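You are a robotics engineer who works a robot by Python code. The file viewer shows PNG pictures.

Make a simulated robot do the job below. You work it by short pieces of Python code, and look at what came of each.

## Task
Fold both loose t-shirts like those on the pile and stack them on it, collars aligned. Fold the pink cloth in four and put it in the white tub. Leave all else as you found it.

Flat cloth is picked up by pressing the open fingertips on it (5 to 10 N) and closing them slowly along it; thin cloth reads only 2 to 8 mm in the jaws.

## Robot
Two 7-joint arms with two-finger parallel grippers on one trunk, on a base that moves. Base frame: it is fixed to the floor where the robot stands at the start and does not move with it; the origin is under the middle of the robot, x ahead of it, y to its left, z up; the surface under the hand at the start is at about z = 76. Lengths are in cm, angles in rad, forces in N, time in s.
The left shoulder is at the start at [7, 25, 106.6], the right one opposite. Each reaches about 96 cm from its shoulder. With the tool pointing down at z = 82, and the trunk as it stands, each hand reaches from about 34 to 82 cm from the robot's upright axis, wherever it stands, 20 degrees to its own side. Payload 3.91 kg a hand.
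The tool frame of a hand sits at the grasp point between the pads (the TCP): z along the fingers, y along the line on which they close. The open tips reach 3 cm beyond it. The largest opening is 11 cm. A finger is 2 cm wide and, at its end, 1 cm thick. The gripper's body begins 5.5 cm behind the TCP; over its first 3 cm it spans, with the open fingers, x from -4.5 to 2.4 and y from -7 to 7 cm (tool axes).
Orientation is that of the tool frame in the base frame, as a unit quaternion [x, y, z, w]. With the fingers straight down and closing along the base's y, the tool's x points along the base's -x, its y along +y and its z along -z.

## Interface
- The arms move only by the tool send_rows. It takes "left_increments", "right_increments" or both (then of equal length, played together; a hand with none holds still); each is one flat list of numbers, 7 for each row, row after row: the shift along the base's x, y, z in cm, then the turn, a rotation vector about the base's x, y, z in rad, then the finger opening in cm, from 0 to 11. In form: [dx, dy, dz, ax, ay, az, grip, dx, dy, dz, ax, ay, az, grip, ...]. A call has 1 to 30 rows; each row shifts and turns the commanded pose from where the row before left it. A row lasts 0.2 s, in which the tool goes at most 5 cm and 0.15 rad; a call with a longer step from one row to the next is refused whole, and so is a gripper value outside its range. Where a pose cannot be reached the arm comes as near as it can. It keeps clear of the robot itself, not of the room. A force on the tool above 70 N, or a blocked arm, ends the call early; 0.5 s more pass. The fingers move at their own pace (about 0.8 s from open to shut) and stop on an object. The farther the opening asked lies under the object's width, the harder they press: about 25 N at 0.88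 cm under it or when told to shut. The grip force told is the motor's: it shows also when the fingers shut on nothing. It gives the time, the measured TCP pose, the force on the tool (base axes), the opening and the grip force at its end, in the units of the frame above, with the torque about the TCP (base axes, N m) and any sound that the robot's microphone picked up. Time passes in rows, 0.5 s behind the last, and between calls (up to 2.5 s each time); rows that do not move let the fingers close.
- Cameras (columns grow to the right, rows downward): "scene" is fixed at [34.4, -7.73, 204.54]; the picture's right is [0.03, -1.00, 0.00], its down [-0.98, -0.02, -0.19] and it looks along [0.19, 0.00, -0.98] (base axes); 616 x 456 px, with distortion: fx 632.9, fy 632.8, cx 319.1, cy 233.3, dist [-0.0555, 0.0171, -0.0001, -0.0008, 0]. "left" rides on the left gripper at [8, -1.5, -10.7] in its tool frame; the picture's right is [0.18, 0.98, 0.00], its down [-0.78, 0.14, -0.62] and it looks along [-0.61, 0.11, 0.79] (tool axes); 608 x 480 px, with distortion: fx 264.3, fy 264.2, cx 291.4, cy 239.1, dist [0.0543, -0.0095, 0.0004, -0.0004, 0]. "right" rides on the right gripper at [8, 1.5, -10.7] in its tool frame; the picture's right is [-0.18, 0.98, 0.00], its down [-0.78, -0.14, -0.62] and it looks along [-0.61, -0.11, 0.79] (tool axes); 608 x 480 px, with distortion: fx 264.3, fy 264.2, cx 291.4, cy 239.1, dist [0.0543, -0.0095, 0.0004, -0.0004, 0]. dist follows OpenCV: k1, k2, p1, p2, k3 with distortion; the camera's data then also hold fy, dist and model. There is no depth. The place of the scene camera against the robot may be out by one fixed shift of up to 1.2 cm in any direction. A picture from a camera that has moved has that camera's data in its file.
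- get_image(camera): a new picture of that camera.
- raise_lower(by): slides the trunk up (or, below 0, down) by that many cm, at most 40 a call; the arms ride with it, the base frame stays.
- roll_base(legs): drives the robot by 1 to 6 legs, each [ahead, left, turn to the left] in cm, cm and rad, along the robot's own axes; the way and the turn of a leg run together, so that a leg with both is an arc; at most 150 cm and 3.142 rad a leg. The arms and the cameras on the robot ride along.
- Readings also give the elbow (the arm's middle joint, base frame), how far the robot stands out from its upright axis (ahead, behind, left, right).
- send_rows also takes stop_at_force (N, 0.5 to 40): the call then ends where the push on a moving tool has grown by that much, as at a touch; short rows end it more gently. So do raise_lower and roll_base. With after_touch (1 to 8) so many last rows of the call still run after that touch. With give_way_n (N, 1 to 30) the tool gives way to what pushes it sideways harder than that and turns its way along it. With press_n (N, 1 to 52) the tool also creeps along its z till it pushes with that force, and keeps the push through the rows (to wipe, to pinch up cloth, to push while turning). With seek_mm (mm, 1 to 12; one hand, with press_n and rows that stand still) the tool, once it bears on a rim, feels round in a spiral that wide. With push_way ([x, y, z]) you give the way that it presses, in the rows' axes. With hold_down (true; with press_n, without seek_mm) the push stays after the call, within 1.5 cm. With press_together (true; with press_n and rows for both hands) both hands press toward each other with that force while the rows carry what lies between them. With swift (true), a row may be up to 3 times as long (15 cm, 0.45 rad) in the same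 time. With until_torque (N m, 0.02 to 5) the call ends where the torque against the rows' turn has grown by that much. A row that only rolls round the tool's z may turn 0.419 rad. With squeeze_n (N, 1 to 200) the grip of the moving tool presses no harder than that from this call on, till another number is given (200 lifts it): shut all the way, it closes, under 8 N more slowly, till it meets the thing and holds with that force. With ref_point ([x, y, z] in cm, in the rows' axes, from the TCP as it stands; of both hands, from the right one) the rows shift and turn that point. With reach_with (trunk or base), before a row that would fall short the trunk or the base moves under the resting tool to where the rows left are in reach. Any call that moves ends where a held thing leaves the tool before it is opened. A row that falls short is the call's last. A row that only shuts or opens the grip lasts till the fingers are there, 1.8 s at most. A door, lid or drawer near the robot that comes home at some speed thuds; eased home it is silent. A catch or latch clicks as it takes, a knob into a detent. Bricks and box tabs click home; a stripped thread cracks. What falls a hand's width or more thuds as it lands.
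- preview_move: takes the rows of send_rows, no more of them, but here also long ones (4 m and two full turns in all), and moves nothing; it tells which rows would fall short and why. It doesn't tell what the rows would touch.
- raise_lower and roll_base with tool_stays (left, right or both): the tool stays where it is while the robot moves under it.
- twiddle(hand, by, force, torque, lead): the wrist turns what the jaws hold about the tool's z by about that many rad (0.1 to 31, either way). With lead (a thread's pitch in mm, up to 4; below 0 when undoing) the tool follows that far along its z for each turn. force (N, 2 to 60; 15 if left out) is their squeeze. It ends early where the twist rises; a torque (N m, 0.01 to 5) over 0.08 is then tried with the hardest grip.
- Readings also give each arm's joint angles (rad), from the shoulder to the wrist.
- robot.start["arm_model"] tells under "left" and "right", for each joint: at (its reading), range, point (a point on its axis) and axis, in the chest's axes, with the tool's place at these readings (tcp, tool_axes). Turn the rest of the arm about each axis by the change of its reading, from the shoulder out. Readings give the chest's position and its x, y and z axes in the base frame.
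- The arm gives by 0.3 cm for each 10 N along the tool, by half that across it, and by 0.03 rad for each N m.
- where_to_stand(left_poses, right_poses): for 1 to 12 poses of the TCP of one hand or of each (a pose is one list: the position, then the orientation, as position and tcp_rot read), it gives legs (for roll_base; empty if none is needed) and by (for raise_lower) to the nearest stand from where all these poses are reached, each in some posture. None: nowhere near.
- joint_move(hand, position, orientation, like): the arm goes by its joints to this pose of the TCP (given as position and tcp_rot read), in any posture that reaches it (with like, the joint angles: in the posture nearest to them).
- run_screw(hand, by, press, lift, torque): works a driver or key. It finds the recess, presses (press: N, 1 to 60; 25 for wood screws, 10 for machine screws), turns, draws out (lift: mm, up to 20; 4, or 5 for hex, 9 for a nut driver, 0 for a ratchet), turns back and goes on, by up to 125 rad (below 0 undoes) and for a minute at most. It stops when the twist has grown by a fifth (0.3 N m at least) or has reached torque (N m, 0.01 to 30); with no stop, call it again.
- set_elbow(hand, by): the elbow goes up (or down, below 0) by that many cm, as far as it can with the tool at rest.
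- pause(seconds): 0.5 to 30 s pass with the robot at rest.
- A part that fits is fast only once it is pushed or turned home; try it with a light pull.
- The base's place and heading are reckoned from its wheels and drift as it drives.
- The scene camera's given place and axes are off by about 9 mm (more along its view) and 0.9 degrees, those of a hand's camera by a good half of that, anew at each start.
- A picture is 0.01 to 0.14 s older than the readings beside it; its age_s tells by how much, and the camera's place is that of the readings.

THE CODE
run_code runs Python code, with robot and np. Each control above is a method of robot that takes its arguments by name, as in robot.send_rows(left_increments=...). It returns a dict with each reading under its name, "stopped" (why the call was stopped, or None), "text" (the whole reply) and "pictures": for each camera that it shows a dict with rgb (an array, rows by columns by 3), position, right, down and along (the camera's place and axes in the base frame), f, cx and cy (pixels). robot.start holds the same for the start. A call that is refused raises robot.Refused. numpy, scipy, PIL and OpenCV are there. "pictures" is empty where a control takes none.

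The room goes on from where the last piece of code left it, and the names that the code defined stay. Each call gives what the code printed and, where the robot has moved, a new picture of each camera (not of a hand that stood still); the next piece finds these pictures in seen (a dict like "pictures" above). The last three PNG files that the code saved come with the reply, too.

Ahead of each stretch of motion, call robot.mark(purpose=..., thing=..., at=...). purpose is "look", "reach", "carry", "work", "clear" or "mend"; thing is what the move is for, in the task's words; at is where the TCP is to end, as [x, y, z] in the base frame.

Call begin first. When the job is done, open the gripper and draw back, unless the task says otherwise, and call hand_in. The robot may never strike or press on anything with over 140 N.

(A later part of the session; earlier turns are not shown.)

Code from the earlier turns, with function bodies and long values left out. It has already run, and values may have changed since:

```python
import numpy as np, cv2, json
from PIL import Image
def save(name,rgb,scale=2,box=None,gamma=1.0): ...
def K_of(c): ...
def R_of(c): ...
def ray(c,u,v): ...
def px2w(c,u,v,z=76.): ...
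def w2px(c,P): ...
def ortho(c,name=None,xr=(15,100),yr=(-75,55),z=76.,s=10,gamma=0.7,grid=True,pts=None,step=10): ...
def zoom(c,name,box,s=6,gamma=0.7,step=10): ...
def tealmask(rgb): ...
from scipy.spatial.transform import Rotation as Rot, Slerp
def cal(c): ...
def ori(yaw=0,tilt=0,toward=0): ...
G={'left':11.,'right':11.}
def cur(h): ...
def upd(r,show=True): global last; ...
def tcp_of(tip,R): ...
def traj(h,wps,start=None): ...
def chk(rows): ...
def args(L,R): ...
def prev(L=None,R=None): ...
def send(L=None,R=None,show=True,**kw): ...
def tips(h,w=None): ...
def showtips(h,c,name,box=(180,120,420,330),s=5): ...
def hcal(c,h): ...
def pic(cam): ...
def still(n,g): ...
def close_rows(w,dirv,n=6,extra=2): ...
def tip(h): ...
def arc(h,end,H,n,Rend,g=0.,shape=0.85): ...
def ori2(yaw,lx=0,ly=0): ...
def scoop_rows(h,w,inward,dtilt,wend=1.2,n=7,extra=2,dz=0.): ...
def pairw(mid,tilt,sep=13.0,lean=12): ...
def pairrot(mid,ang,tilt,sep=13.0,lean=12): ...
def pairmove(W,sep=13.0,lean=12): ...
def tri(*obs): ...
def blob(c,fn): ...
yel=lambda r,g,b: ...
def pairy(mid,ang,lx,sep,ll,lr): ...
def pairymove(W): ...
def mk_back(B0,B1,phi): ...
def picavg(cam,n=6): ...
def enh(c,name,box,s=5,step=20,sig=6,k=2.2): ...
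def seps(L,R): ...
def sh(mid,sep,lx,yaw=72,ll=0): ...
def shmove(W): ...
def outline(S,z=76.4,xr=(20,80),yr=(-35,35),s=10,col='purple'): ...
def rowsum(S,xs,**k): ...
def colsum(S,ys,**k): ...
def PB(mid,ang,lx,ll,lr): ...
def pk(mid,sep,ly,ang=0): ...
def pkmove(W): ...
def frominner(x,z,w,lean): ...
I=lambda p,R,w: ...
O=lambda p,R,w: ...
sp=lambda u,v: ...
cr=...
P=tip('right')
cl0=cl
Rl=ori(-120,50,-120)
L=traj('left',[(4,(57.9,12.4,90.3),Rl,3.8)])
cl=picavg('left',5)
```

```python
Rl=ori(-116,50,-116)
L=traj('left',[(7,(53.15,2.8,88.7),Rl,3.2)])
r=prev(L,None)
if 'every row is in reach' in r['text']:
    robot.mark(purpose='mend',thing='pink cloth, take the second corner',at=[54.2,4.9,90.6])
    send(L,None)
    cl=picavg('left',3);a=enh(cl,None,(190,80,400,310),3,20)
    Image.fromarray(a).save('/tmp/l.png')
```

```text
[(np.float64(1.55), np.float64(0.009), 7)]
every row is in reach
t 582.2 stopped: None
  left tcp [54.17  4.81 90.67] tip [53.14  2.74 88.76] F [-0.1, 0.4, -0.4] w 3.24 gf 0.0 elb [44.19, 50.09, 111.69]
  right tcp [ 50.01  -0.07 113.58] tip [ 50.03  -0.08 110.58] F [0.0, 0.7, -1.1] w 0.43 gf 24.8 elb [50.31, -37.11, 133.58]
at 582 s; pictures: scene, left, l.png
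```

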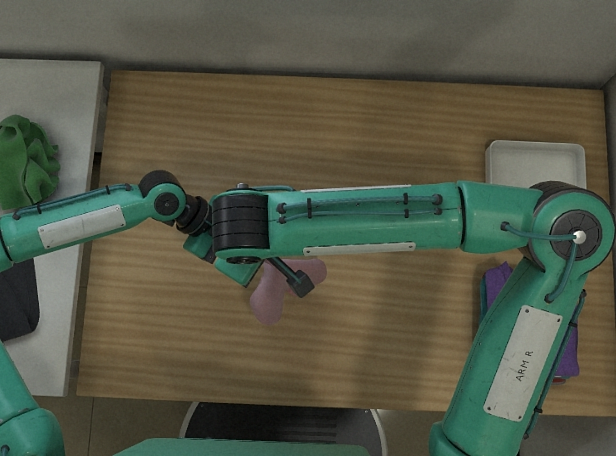

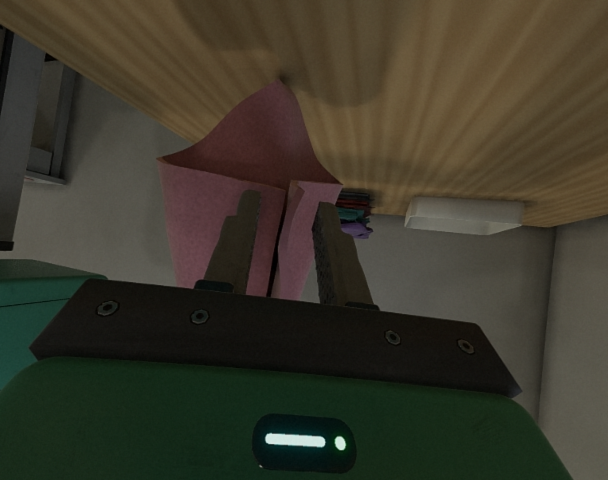

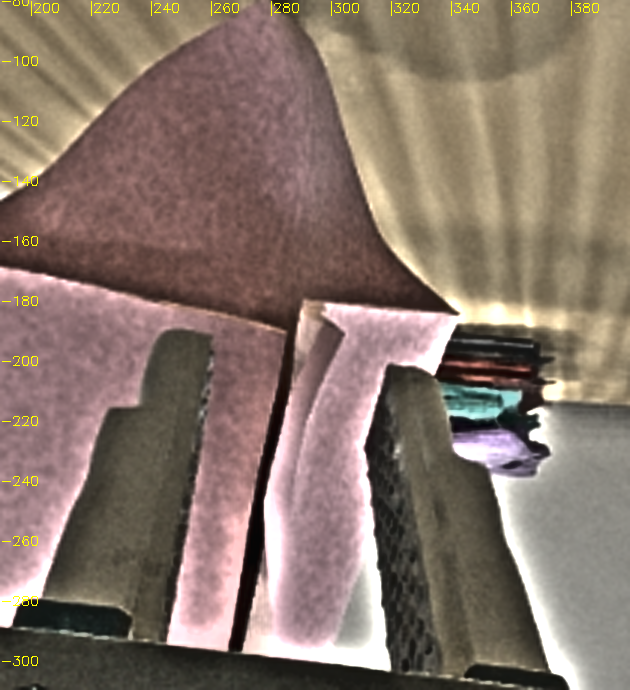

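```python
for h in ['left','right']:
    print(h, tip(h), cur(h))
c=picavg('left',3); cl2=c
zoom(c,'l.png',(200,100,420,300),4,1.0,20)
s=picavg('scene',3)
from PIL import Image
Image.fromarray(s['rgb'].astype('uint8')).resize((1232,912)).save('s.png')
r_=picavg('right',3)
Image.fromarray(r_['rgb'].astype('uint8')).resize((1216,960)).save('r.png')
```

```text
left [53.1448514   2.73512677 88.76108108] (array([54.17,  4.81, 90.67]), Rotation.from_matrix(array([[ 0.28215194,  0.89644873, -0.3417162 ],
                            [ 0.57032978, -0.4431474 , -0.69162441],
                            [-0.77143646,  0.00025225, -0.63630631]])))
right [ 50.0345771   -0.07664392 110.58010803] (array([ 50.01,  -0.07, 113.58]), Rotation.from_matrix(array([[-0.50383061, -0.86376363,  0.00819237],
                            [-0.86379964,  0.50383061, -0.00221464],
                            [-0.00221464, -0.00819237, -0.99996399]])))
at 582 s; pictures: l.png, s.png, r.png
```

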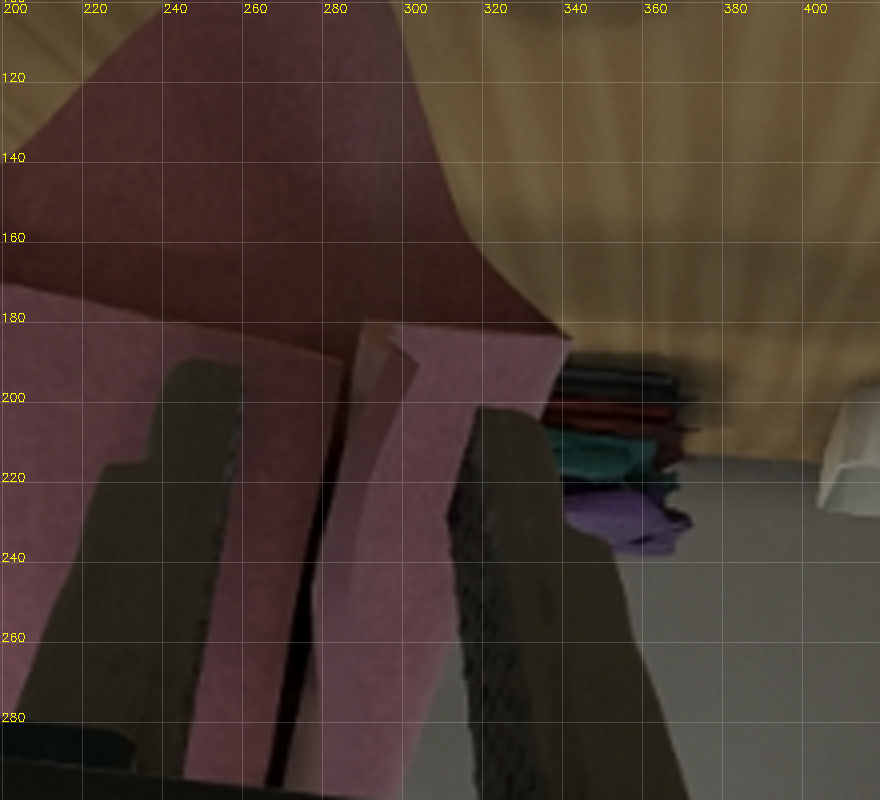

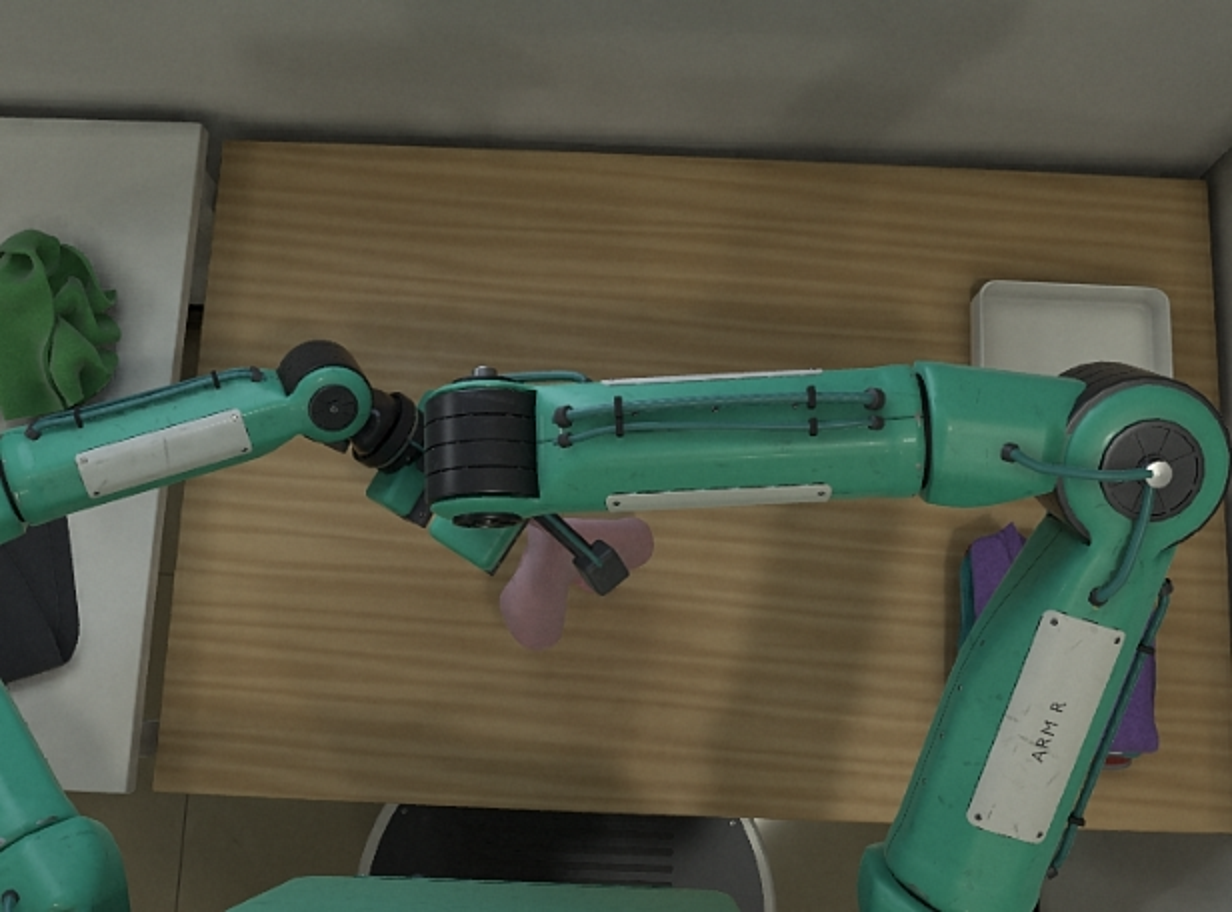

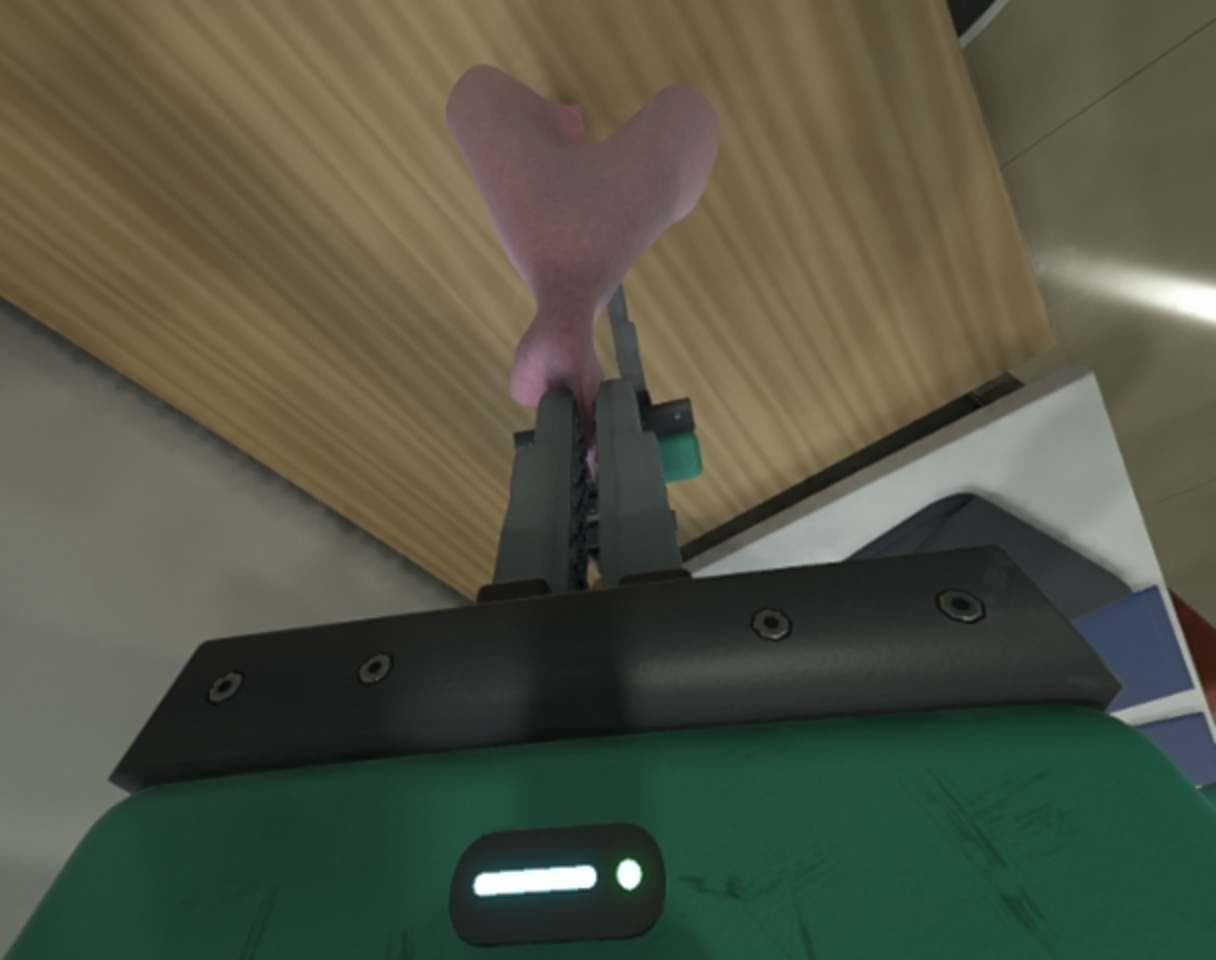

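```python
P=tri((cl0,296,225.3),(cl2,304,190)); print(P)
p,R=cur('left')
P=np.array(P[0] if isinstance(P,tuple) else P)
print('in tool',R.inv().apply(P-p))
print(cl0['position'],cl2['position'])
enh(cl2,'l.png',(120,0,500,330),3,20)
enh(cl0,'l0.png',(180,100,420,330),4,20)
# project the pad corners
for y in(-1.6,1.6):
  for x in(-1,1):
    for z in(0,3):
        print((x,y,z),np.round(w2px(cl2,p+R.apply([x,y,z])),1))
```

```text
(array([54.4,  3.8, 87.7]), [0.02, 0.02])
in tool [1.78002817 0.65301291 2.50977566]
[64.837369 28.156344 90.277456] [58.969592 17.398548 90.976565]
(-1, -1.6, 0) [[254.  252.5]]
(-1, -1.6, 3) [[259.5 220.6]]
(1, -1.6, 0) [[257.9 221.4]]
(1, -1.6, 3) [[263.2 191.8]]
(-1, 1.6, 0) [[313.4 260.5]]
(-1, 1.6, 3) [[310.3 228.2]]
(1, 1.6, 0) [[322.6 231. ]]
(1, 1.6, 3) [[317.9 200.6]]
at 582 s; pictures: l.png, l0.png
```

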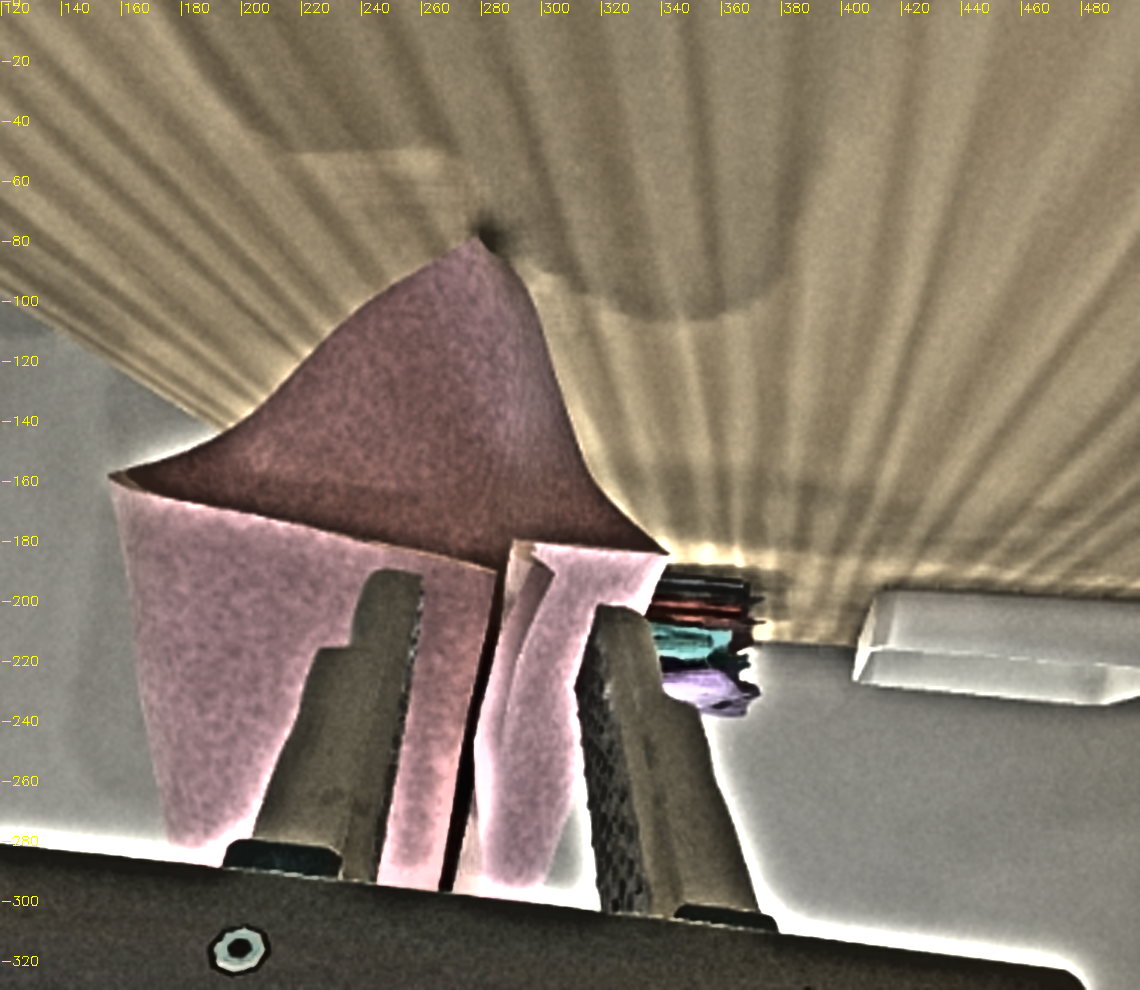

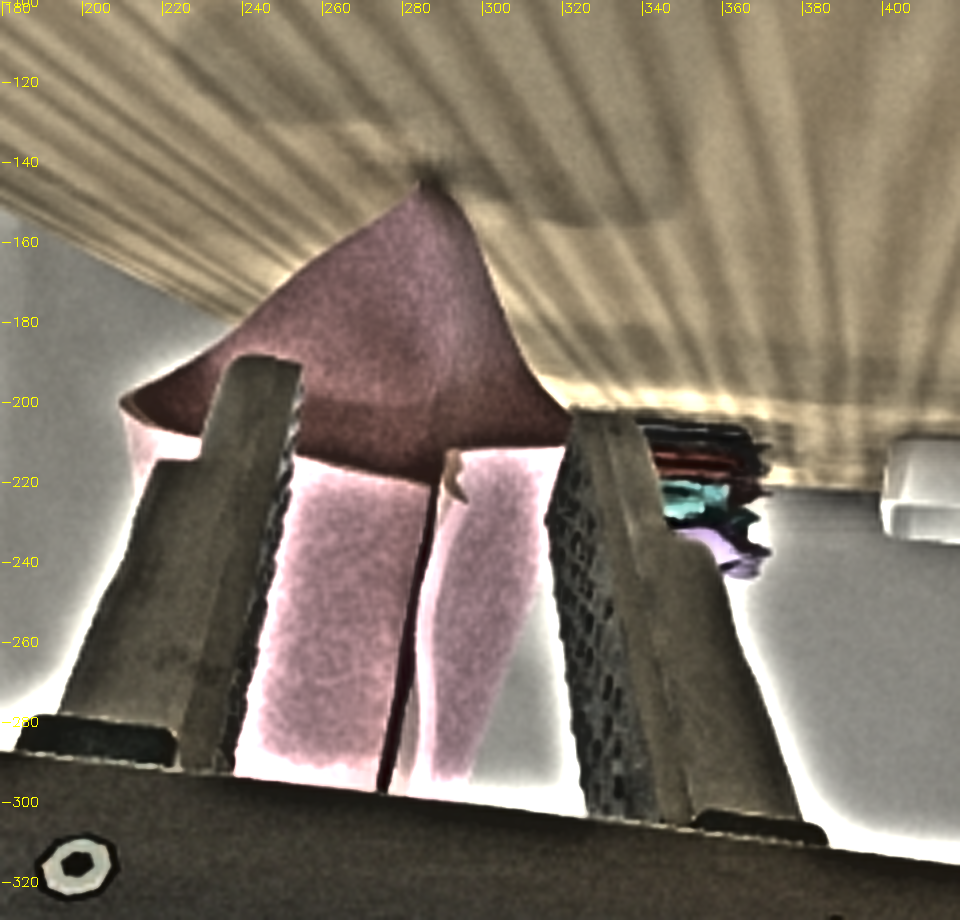

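```python
print(tri((cl0,288,220.5),(cl2,285,190)))
print(G)
L=traj('left',[(3,(53.2,2.0,89.0),ori(-116,64,-116),2.6)])
L=np.vstack([L,close_rows(2.6,(0,0,0),n=3,extra=2)])
r=prev(L,None)
if 'every row is in reach' in r['text']:
    robot.mark(purpose='mend',thing='pink cloth',at=[54.4,4.4,90.3])
    send(L,None)
    c=picavg('left',3); cl3=c
    enh(c,'l.png',(120,0,500,330),3,20)
```

```text
(array([51.5, -0.2, 86.8]), [0.01, 0.01])
{'left': 3.2, 'right': 0.0}
[(np.float64(0.2), np.float64(0.079), 8)]
every row is in reach
t 584.7 stopped: None
  left tcp [54.31  4.5  90.32] tip [53.13  2.08 89.  ] F [-0.2, 0.3, -0.5] w 0.29 gf 25.2 elb [42.3, 50.51, 107.1]
  right tcp [ 50.    -0.07 113.58] tip [ 50.02  -0.08 110.58] F [0.0, 0.6, -0.9] w 0.43 gf 25.0 elb [50.31, -37.11, 133.58]
at 585 s; pictures: scene, left, l.png
```

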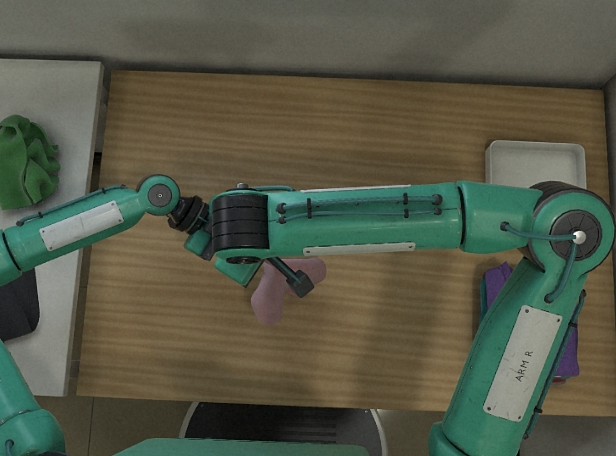

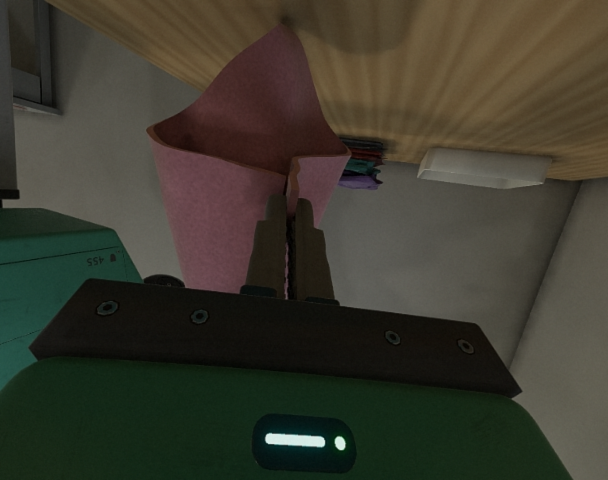

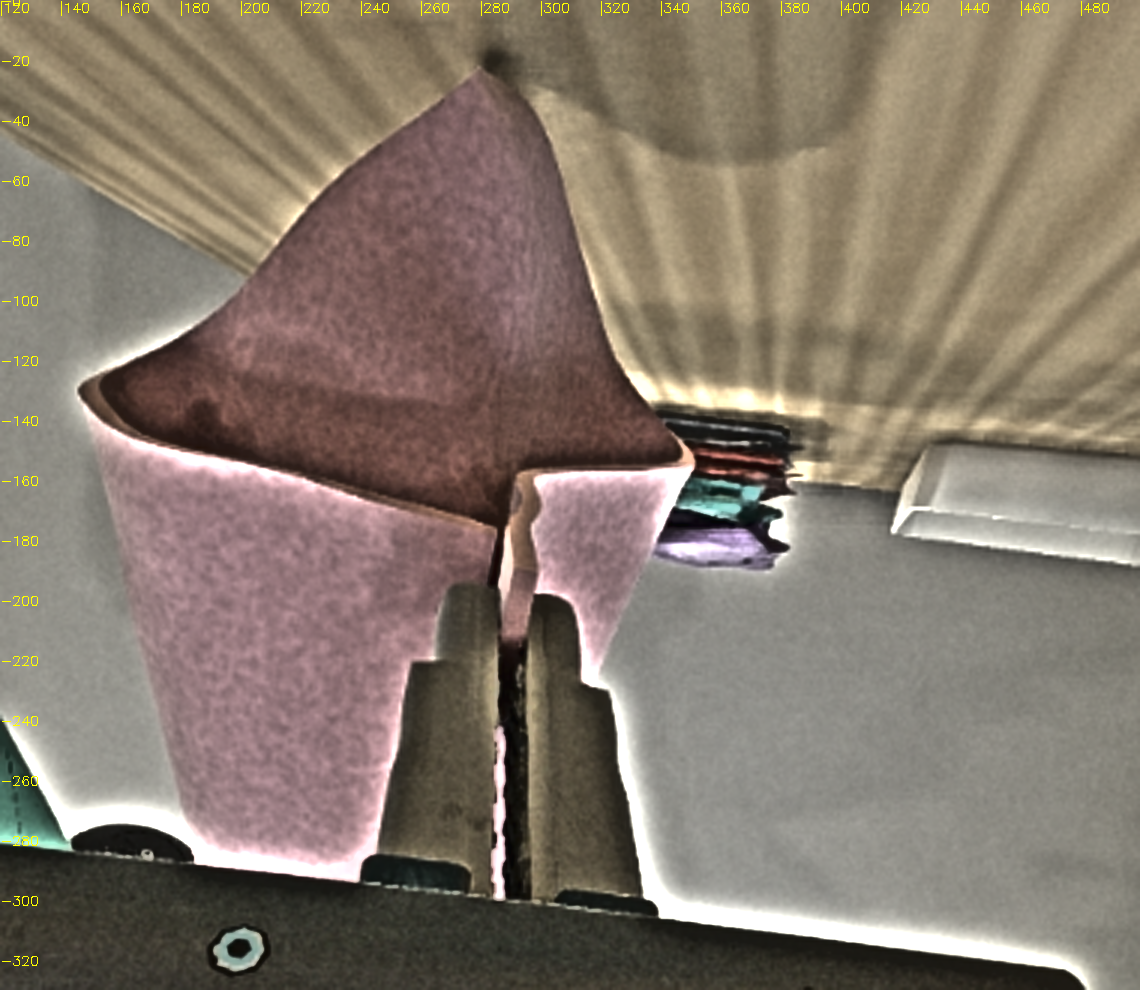

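```python
pl=tip('left');pr=tip('right');d=pl-pr
el0=np.degrees(np.arcsin(d[2]/np.linalg.norm(d)));hd0=np.degrees(np.arctan2(d[1],d[0]));print(np.linalg.norm(d),el0,hd0)
N=14
sL=Slerp([0,1],Rot.concatenate([cur('left')[1],ori2(-90,0,-3)]));sR=Slerp([0,1],Rot.concatenate([cur('right')[1],ori2(90,0,22)]))
wl=[];wr=[]
for i in range(1,N+1):
    u=i/N; s=0.4*u+0.6*(3*u*u-2*u**3)
    el=np.radians(el0*(1-s));hd=np.radians(hd0+(90-hd0)*min(1,s*1.6)**0.7)
    sep=21.9-1.2*np.sin(np.pi*s)+0.1*s
    qr=pr+(np.array([63,-12,106.])-pr)*s; qr[2]=110.58+3.0*np.sin(np.pi*s)-4.58*s**3
    ql=qr+sep*np.array([np.cos(el)*np.cos(hd),np.cos(el)*np.sin(hd),np.sin(el)])
    wl.append((1,ql,sL(s),0.));wr.append((1,qr,sR(s),0.))
L=traj('left',wl);R=traj('right',wr)
print(seps(L,R))
r=prev(L,R)
```

```text
21.905330258953796 -80.06400344321803 34.70826684875583
[21.8, 21.6, 21.3, 21.1, 20.9, 20.8, 20.7, 20.8, 21.0, 21.2, 21.4, 21.7, 21.9, 22.0]
[(np.float64(2.5), np.float64(0.106), 14), (np.float64(1.94), np.float64(0.06), 14)]
every row is in reach
at 585 s; pictures: scene
```

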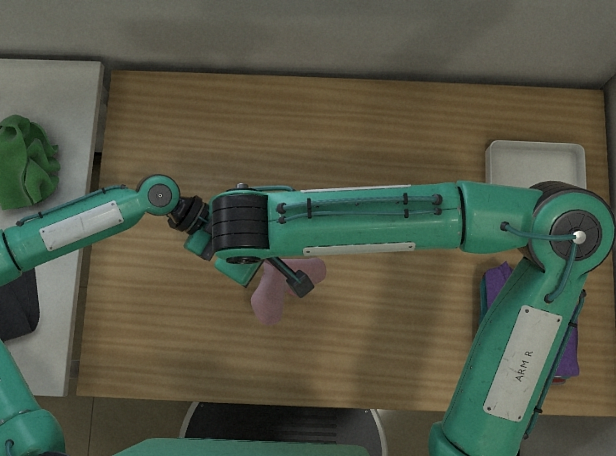

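```python
robot.mark(purpose='mend',thing='pink cloth',at=[63,-12,109])
send(L,R)
cl=picavg('left',2);cr=picavg('right',2);cs=picavg('scene',2)
enh(cl,'l.png',(100,0,500,330),3,20)
enh(cr,'r.png',(100,0,500,330),3,20)
```

```text
t 588.2 stopped: None
  left tcp [ 63.     9.93 108.96] tip [ 63.     9.79 105.96] F [-0.3, -3.4, -1.2] w 0.29 gf 25.6 elb [46.61, 44.1, 132.51]
  right tcp [ 62.99 -13.16 108.77] tip [ 62.99 -12.02 105.99] F [0.1, 4.6, -0.3] w 0.46 gf 24.8 elb [44.59, -52.4, 121.8]
at 590 s; pictures: scene, right, left, l.png, r.png
```

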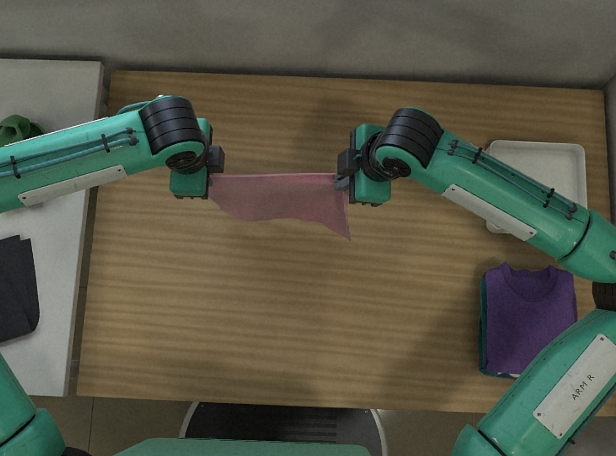

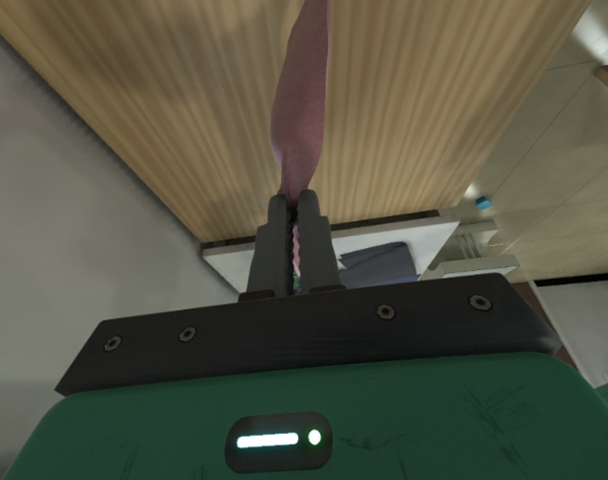

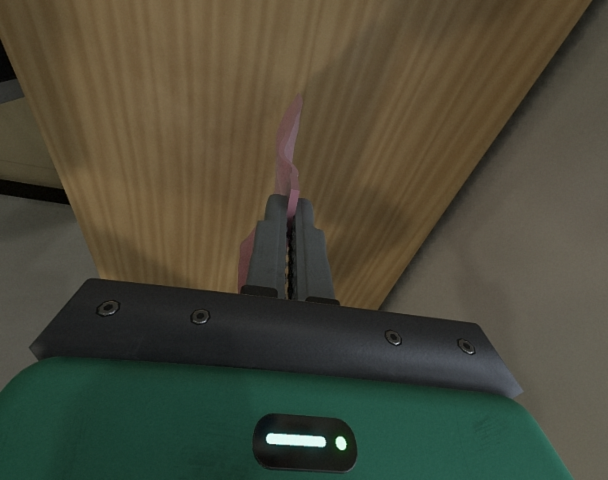

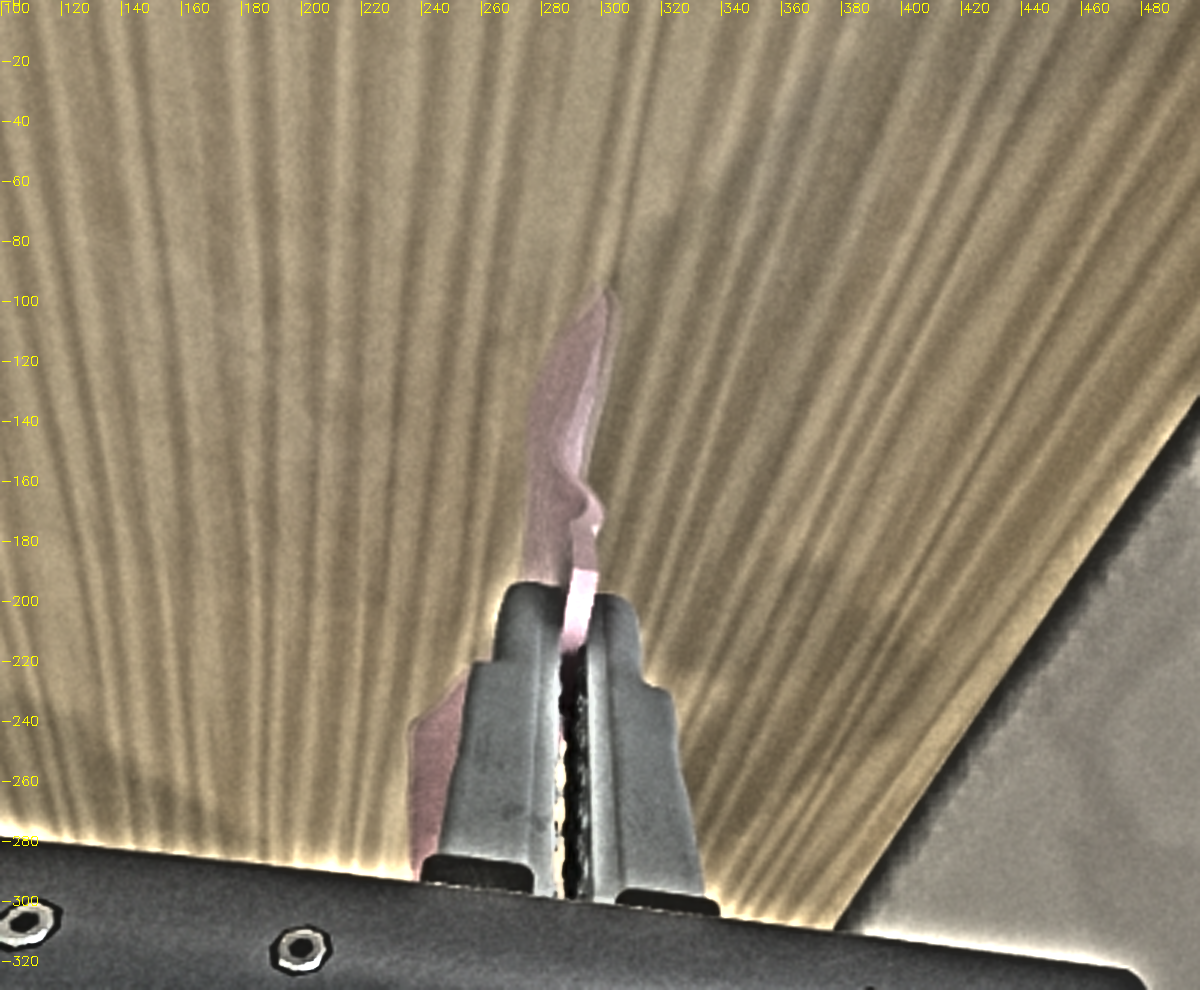

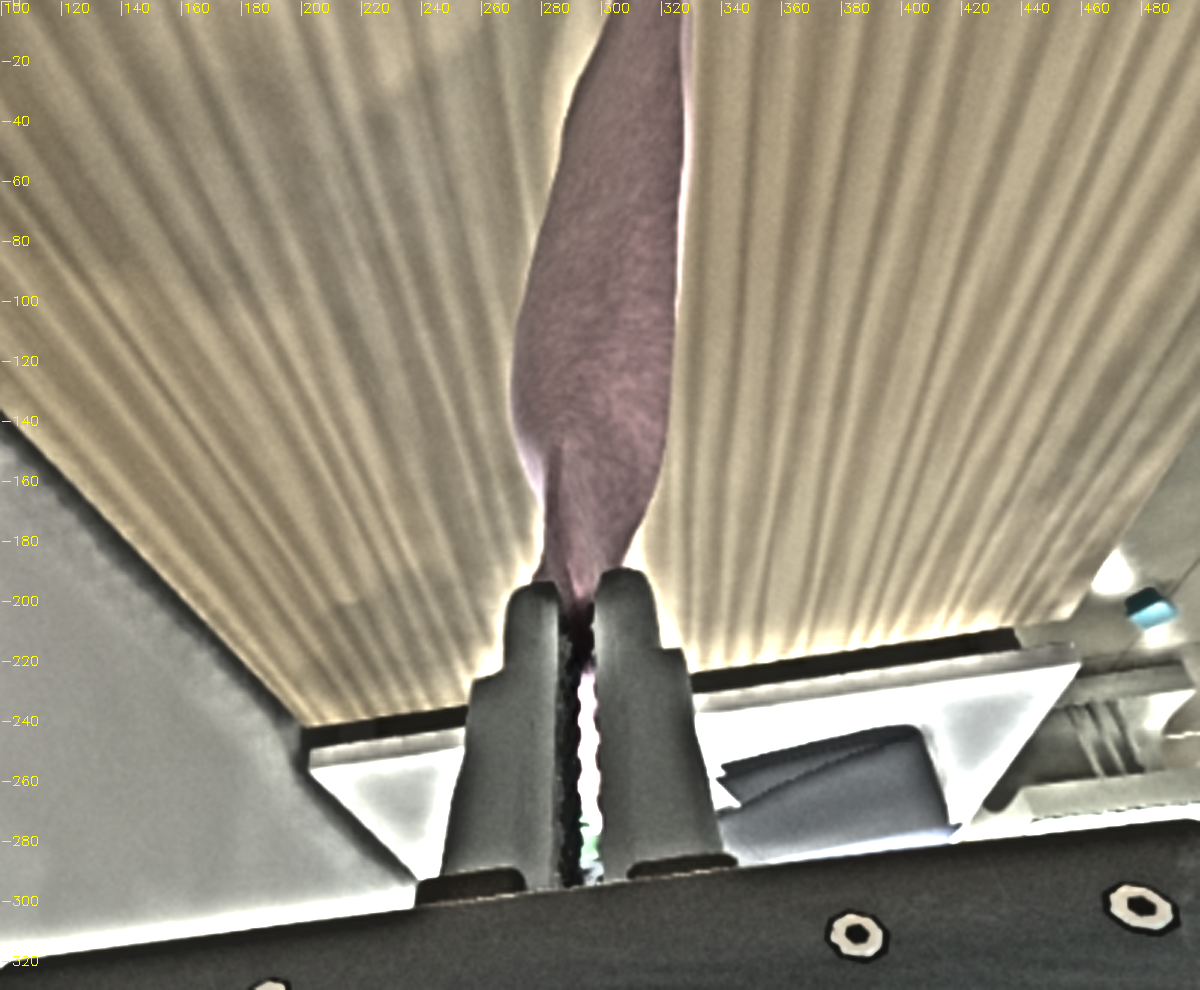

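```python
cs=picavg('scene',4)
enh(cs,'s.png',(190,150,380,260),6,10)
enh(cl,'l.png',(220,70,340,310),5,10)
Image.fromarray(cr['rgb'].astype('uint8')).resize((1216,960)).save('r.png')
for h in('left','right'): print(h,w2px(cs,tip(h)))
```

```text
left [[204.5187803  178.87748735]]
right [[339.55870847 183.94477534]]
at 590 s; pictures: s.png, l.png, r.png
```

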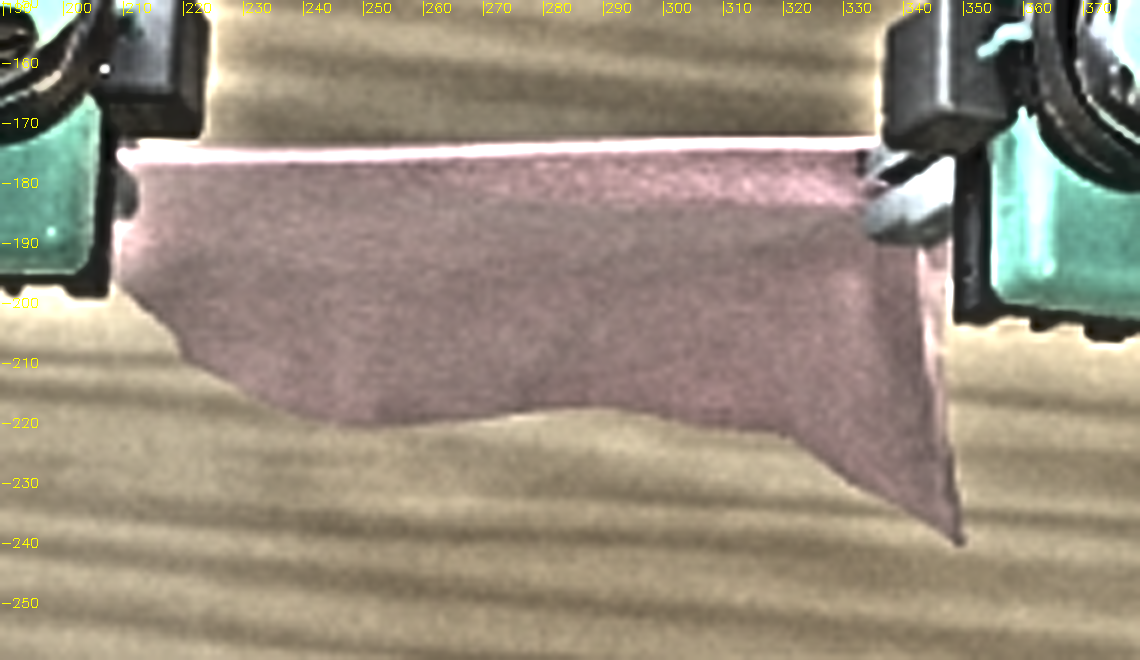

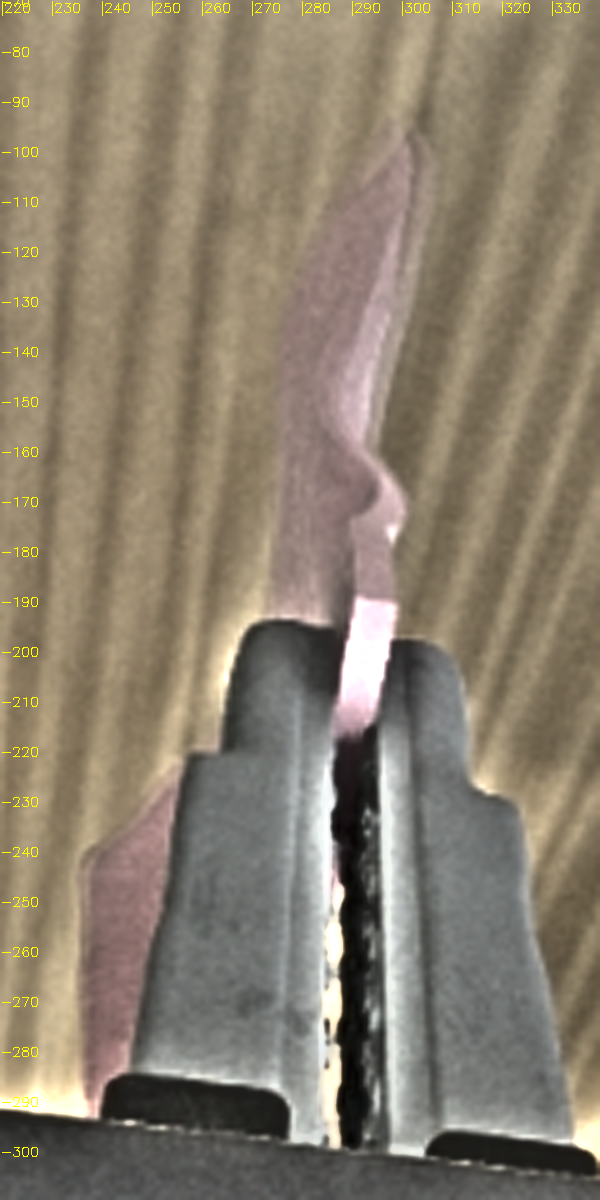

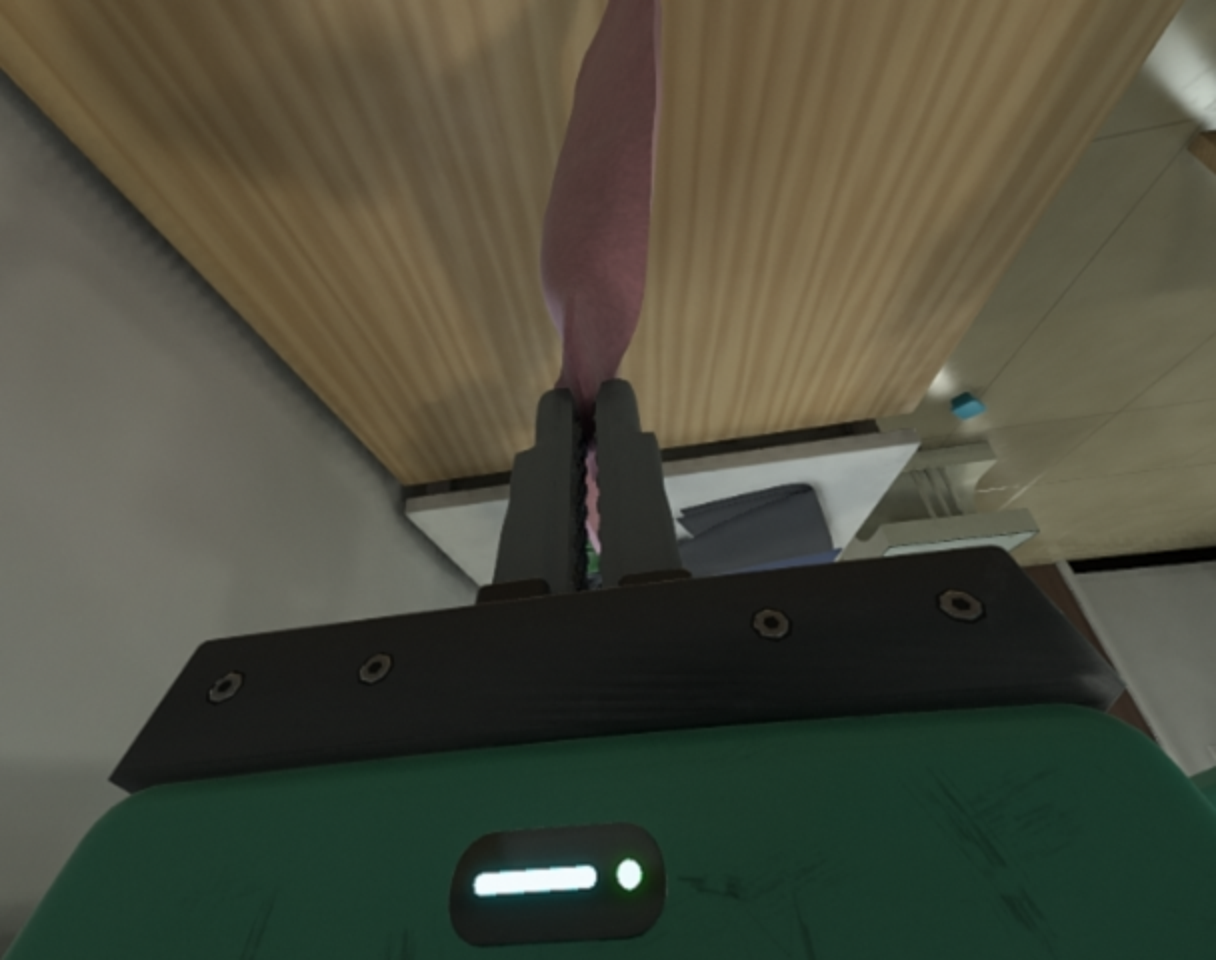

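```python
print('S',tri((cs,350,240.5),(cl,236.5,241)))
for z in(80,81,82): print(z,px2w(cl,303,96,z),px2w(cs,250,220.5,z),px2w(cs,290,217.5,z))
yl,yr=9.6,-11.9
def pr_(wps):
    L=traj('left',[(n,(x,yl,z),ori2(-90,lx,-3),0.) for n,x,z,lx in wps])
    R=traj('right',[(n,(x,yr,z),ori2(90,lx,22),0.) for n,x,z,lx in wps])
    return L,R
L,R=pr_([(3,61.5,101.5,0),(4,54,97,8),(4,45.5,90,18),(4,39,82.5,25)])
print(seps(L,R)); r=prev(L,R)
```

```text
S (array([ 57.7, -14.8,  82.3]), [0.45, 0.45])
80 [64.43542383 10.50788029 80.        ] [61.80774062  5.13474548 80.        ] [62.73956913 -2.87917427 80.        ]
81 [64.36507385 10.71854756 81.        ] [61.60060223  5.01492553 81.        ] [62.52494857 -2.93464606 81.        ]
82 [64.29472387 10.92921482 82.        ] [61.39346384  4.89510558 82.        ] [62.31032802 -2.99011784 82.        ]
[21.7, 21.5, 21.5, 21.5, 21.5, 21.5, 21.5, 21.5, 21.5, 21.5, 21.5, 21.5, 21.5, 21.5, 21.5]
[(np.float64(2.99), np.float64(0.044), 15), (np.float64(2.98), np.float64(0.044), 15)]
left hand would fall short: row 12, 13, 14, 15 (row 12: joint 4 at its end (1 is at the shoulder); short by 1.0 cm and 0.017 rad; the last pose is in reach with the trunk moved by 5.0 cm; with reach_with the robot looks for a place from which the rows are in reach)
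right hand would fall short: row 11, 12, 13, 14, 15 (row 11: joint 4 at its end (1 is at the shoulder); short by 1.4 cm and 0.017 rad; the last pose is in reach with the trunk moved by 5.0 cm; with reach_with the robot looks for a place from which the rows are in reach)
at 590 s; pictures: scene
```

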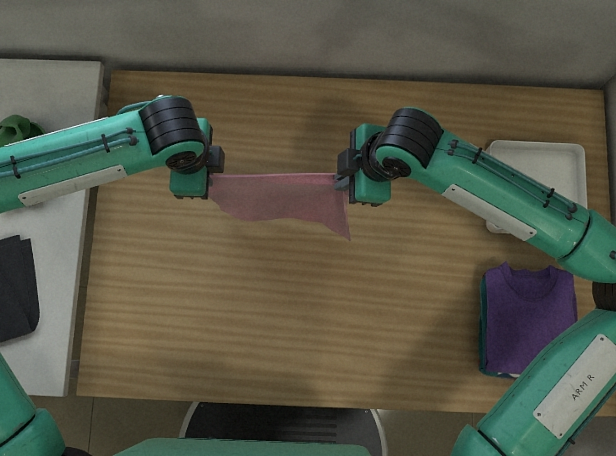

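```python
L,R=pr_([(3,67.5,103.5,0),(2,65.5,100.8,0),(3,59.5,97,3),(4,51,90,8),(4,44.5,82.8,10)])
print(seps(L,R)); r=prev(L,R)
if 'every row is in reach' in r['text']:
    robot.mark(purpose='mend',thing='pink cloth',at=[44,-13,85.5])
    send(L,R)
    cl=picavg('left',2);cr=picavg('right',2);cs=picavg('scene',3)
    ortho(cs,'s.png',(35,80),(-25,25),z=76.2,s=20,step=5)
    ortho(cl,'l.png',(35,80),(-25,25),z=76.2,s=20,step=5)
    ortho(cr,'r.png',(35,80),(-25,25),z=76.2,s=20,step=5)
```

```text
[21.7, 21.5, 21.5, 21.5, 21.5, 21.5, 21.5, 21.5, 21.5, 21.5, 21.5, 21.5, 21.5, 21.5, 21.5, 21.5]
[(np.float64(2.89), np.float64(0.022), 16), (np.float64(2.89), np.float64(0.022), 16)]
every row is in reach
t 593.9 stopped: None
  left tcp [43.84  9.77 85.77] tip [44.35  9.6  82.82] F [-0.2, -2.5, -0.5] w 0.29 gf 24.6 elb [49.9, 42.99, 120.29]
  right tcp [ 43.88 -13.01  85.56] tip [ 44.35 -11.87  82.82] F [-0.1, 3.5, -0.7] w 0.46 gf 25.2 elb [38.81, -56.59, 109.71]
at 594 s; pictures: scene, right, left, s.png, l.png, r.png
```

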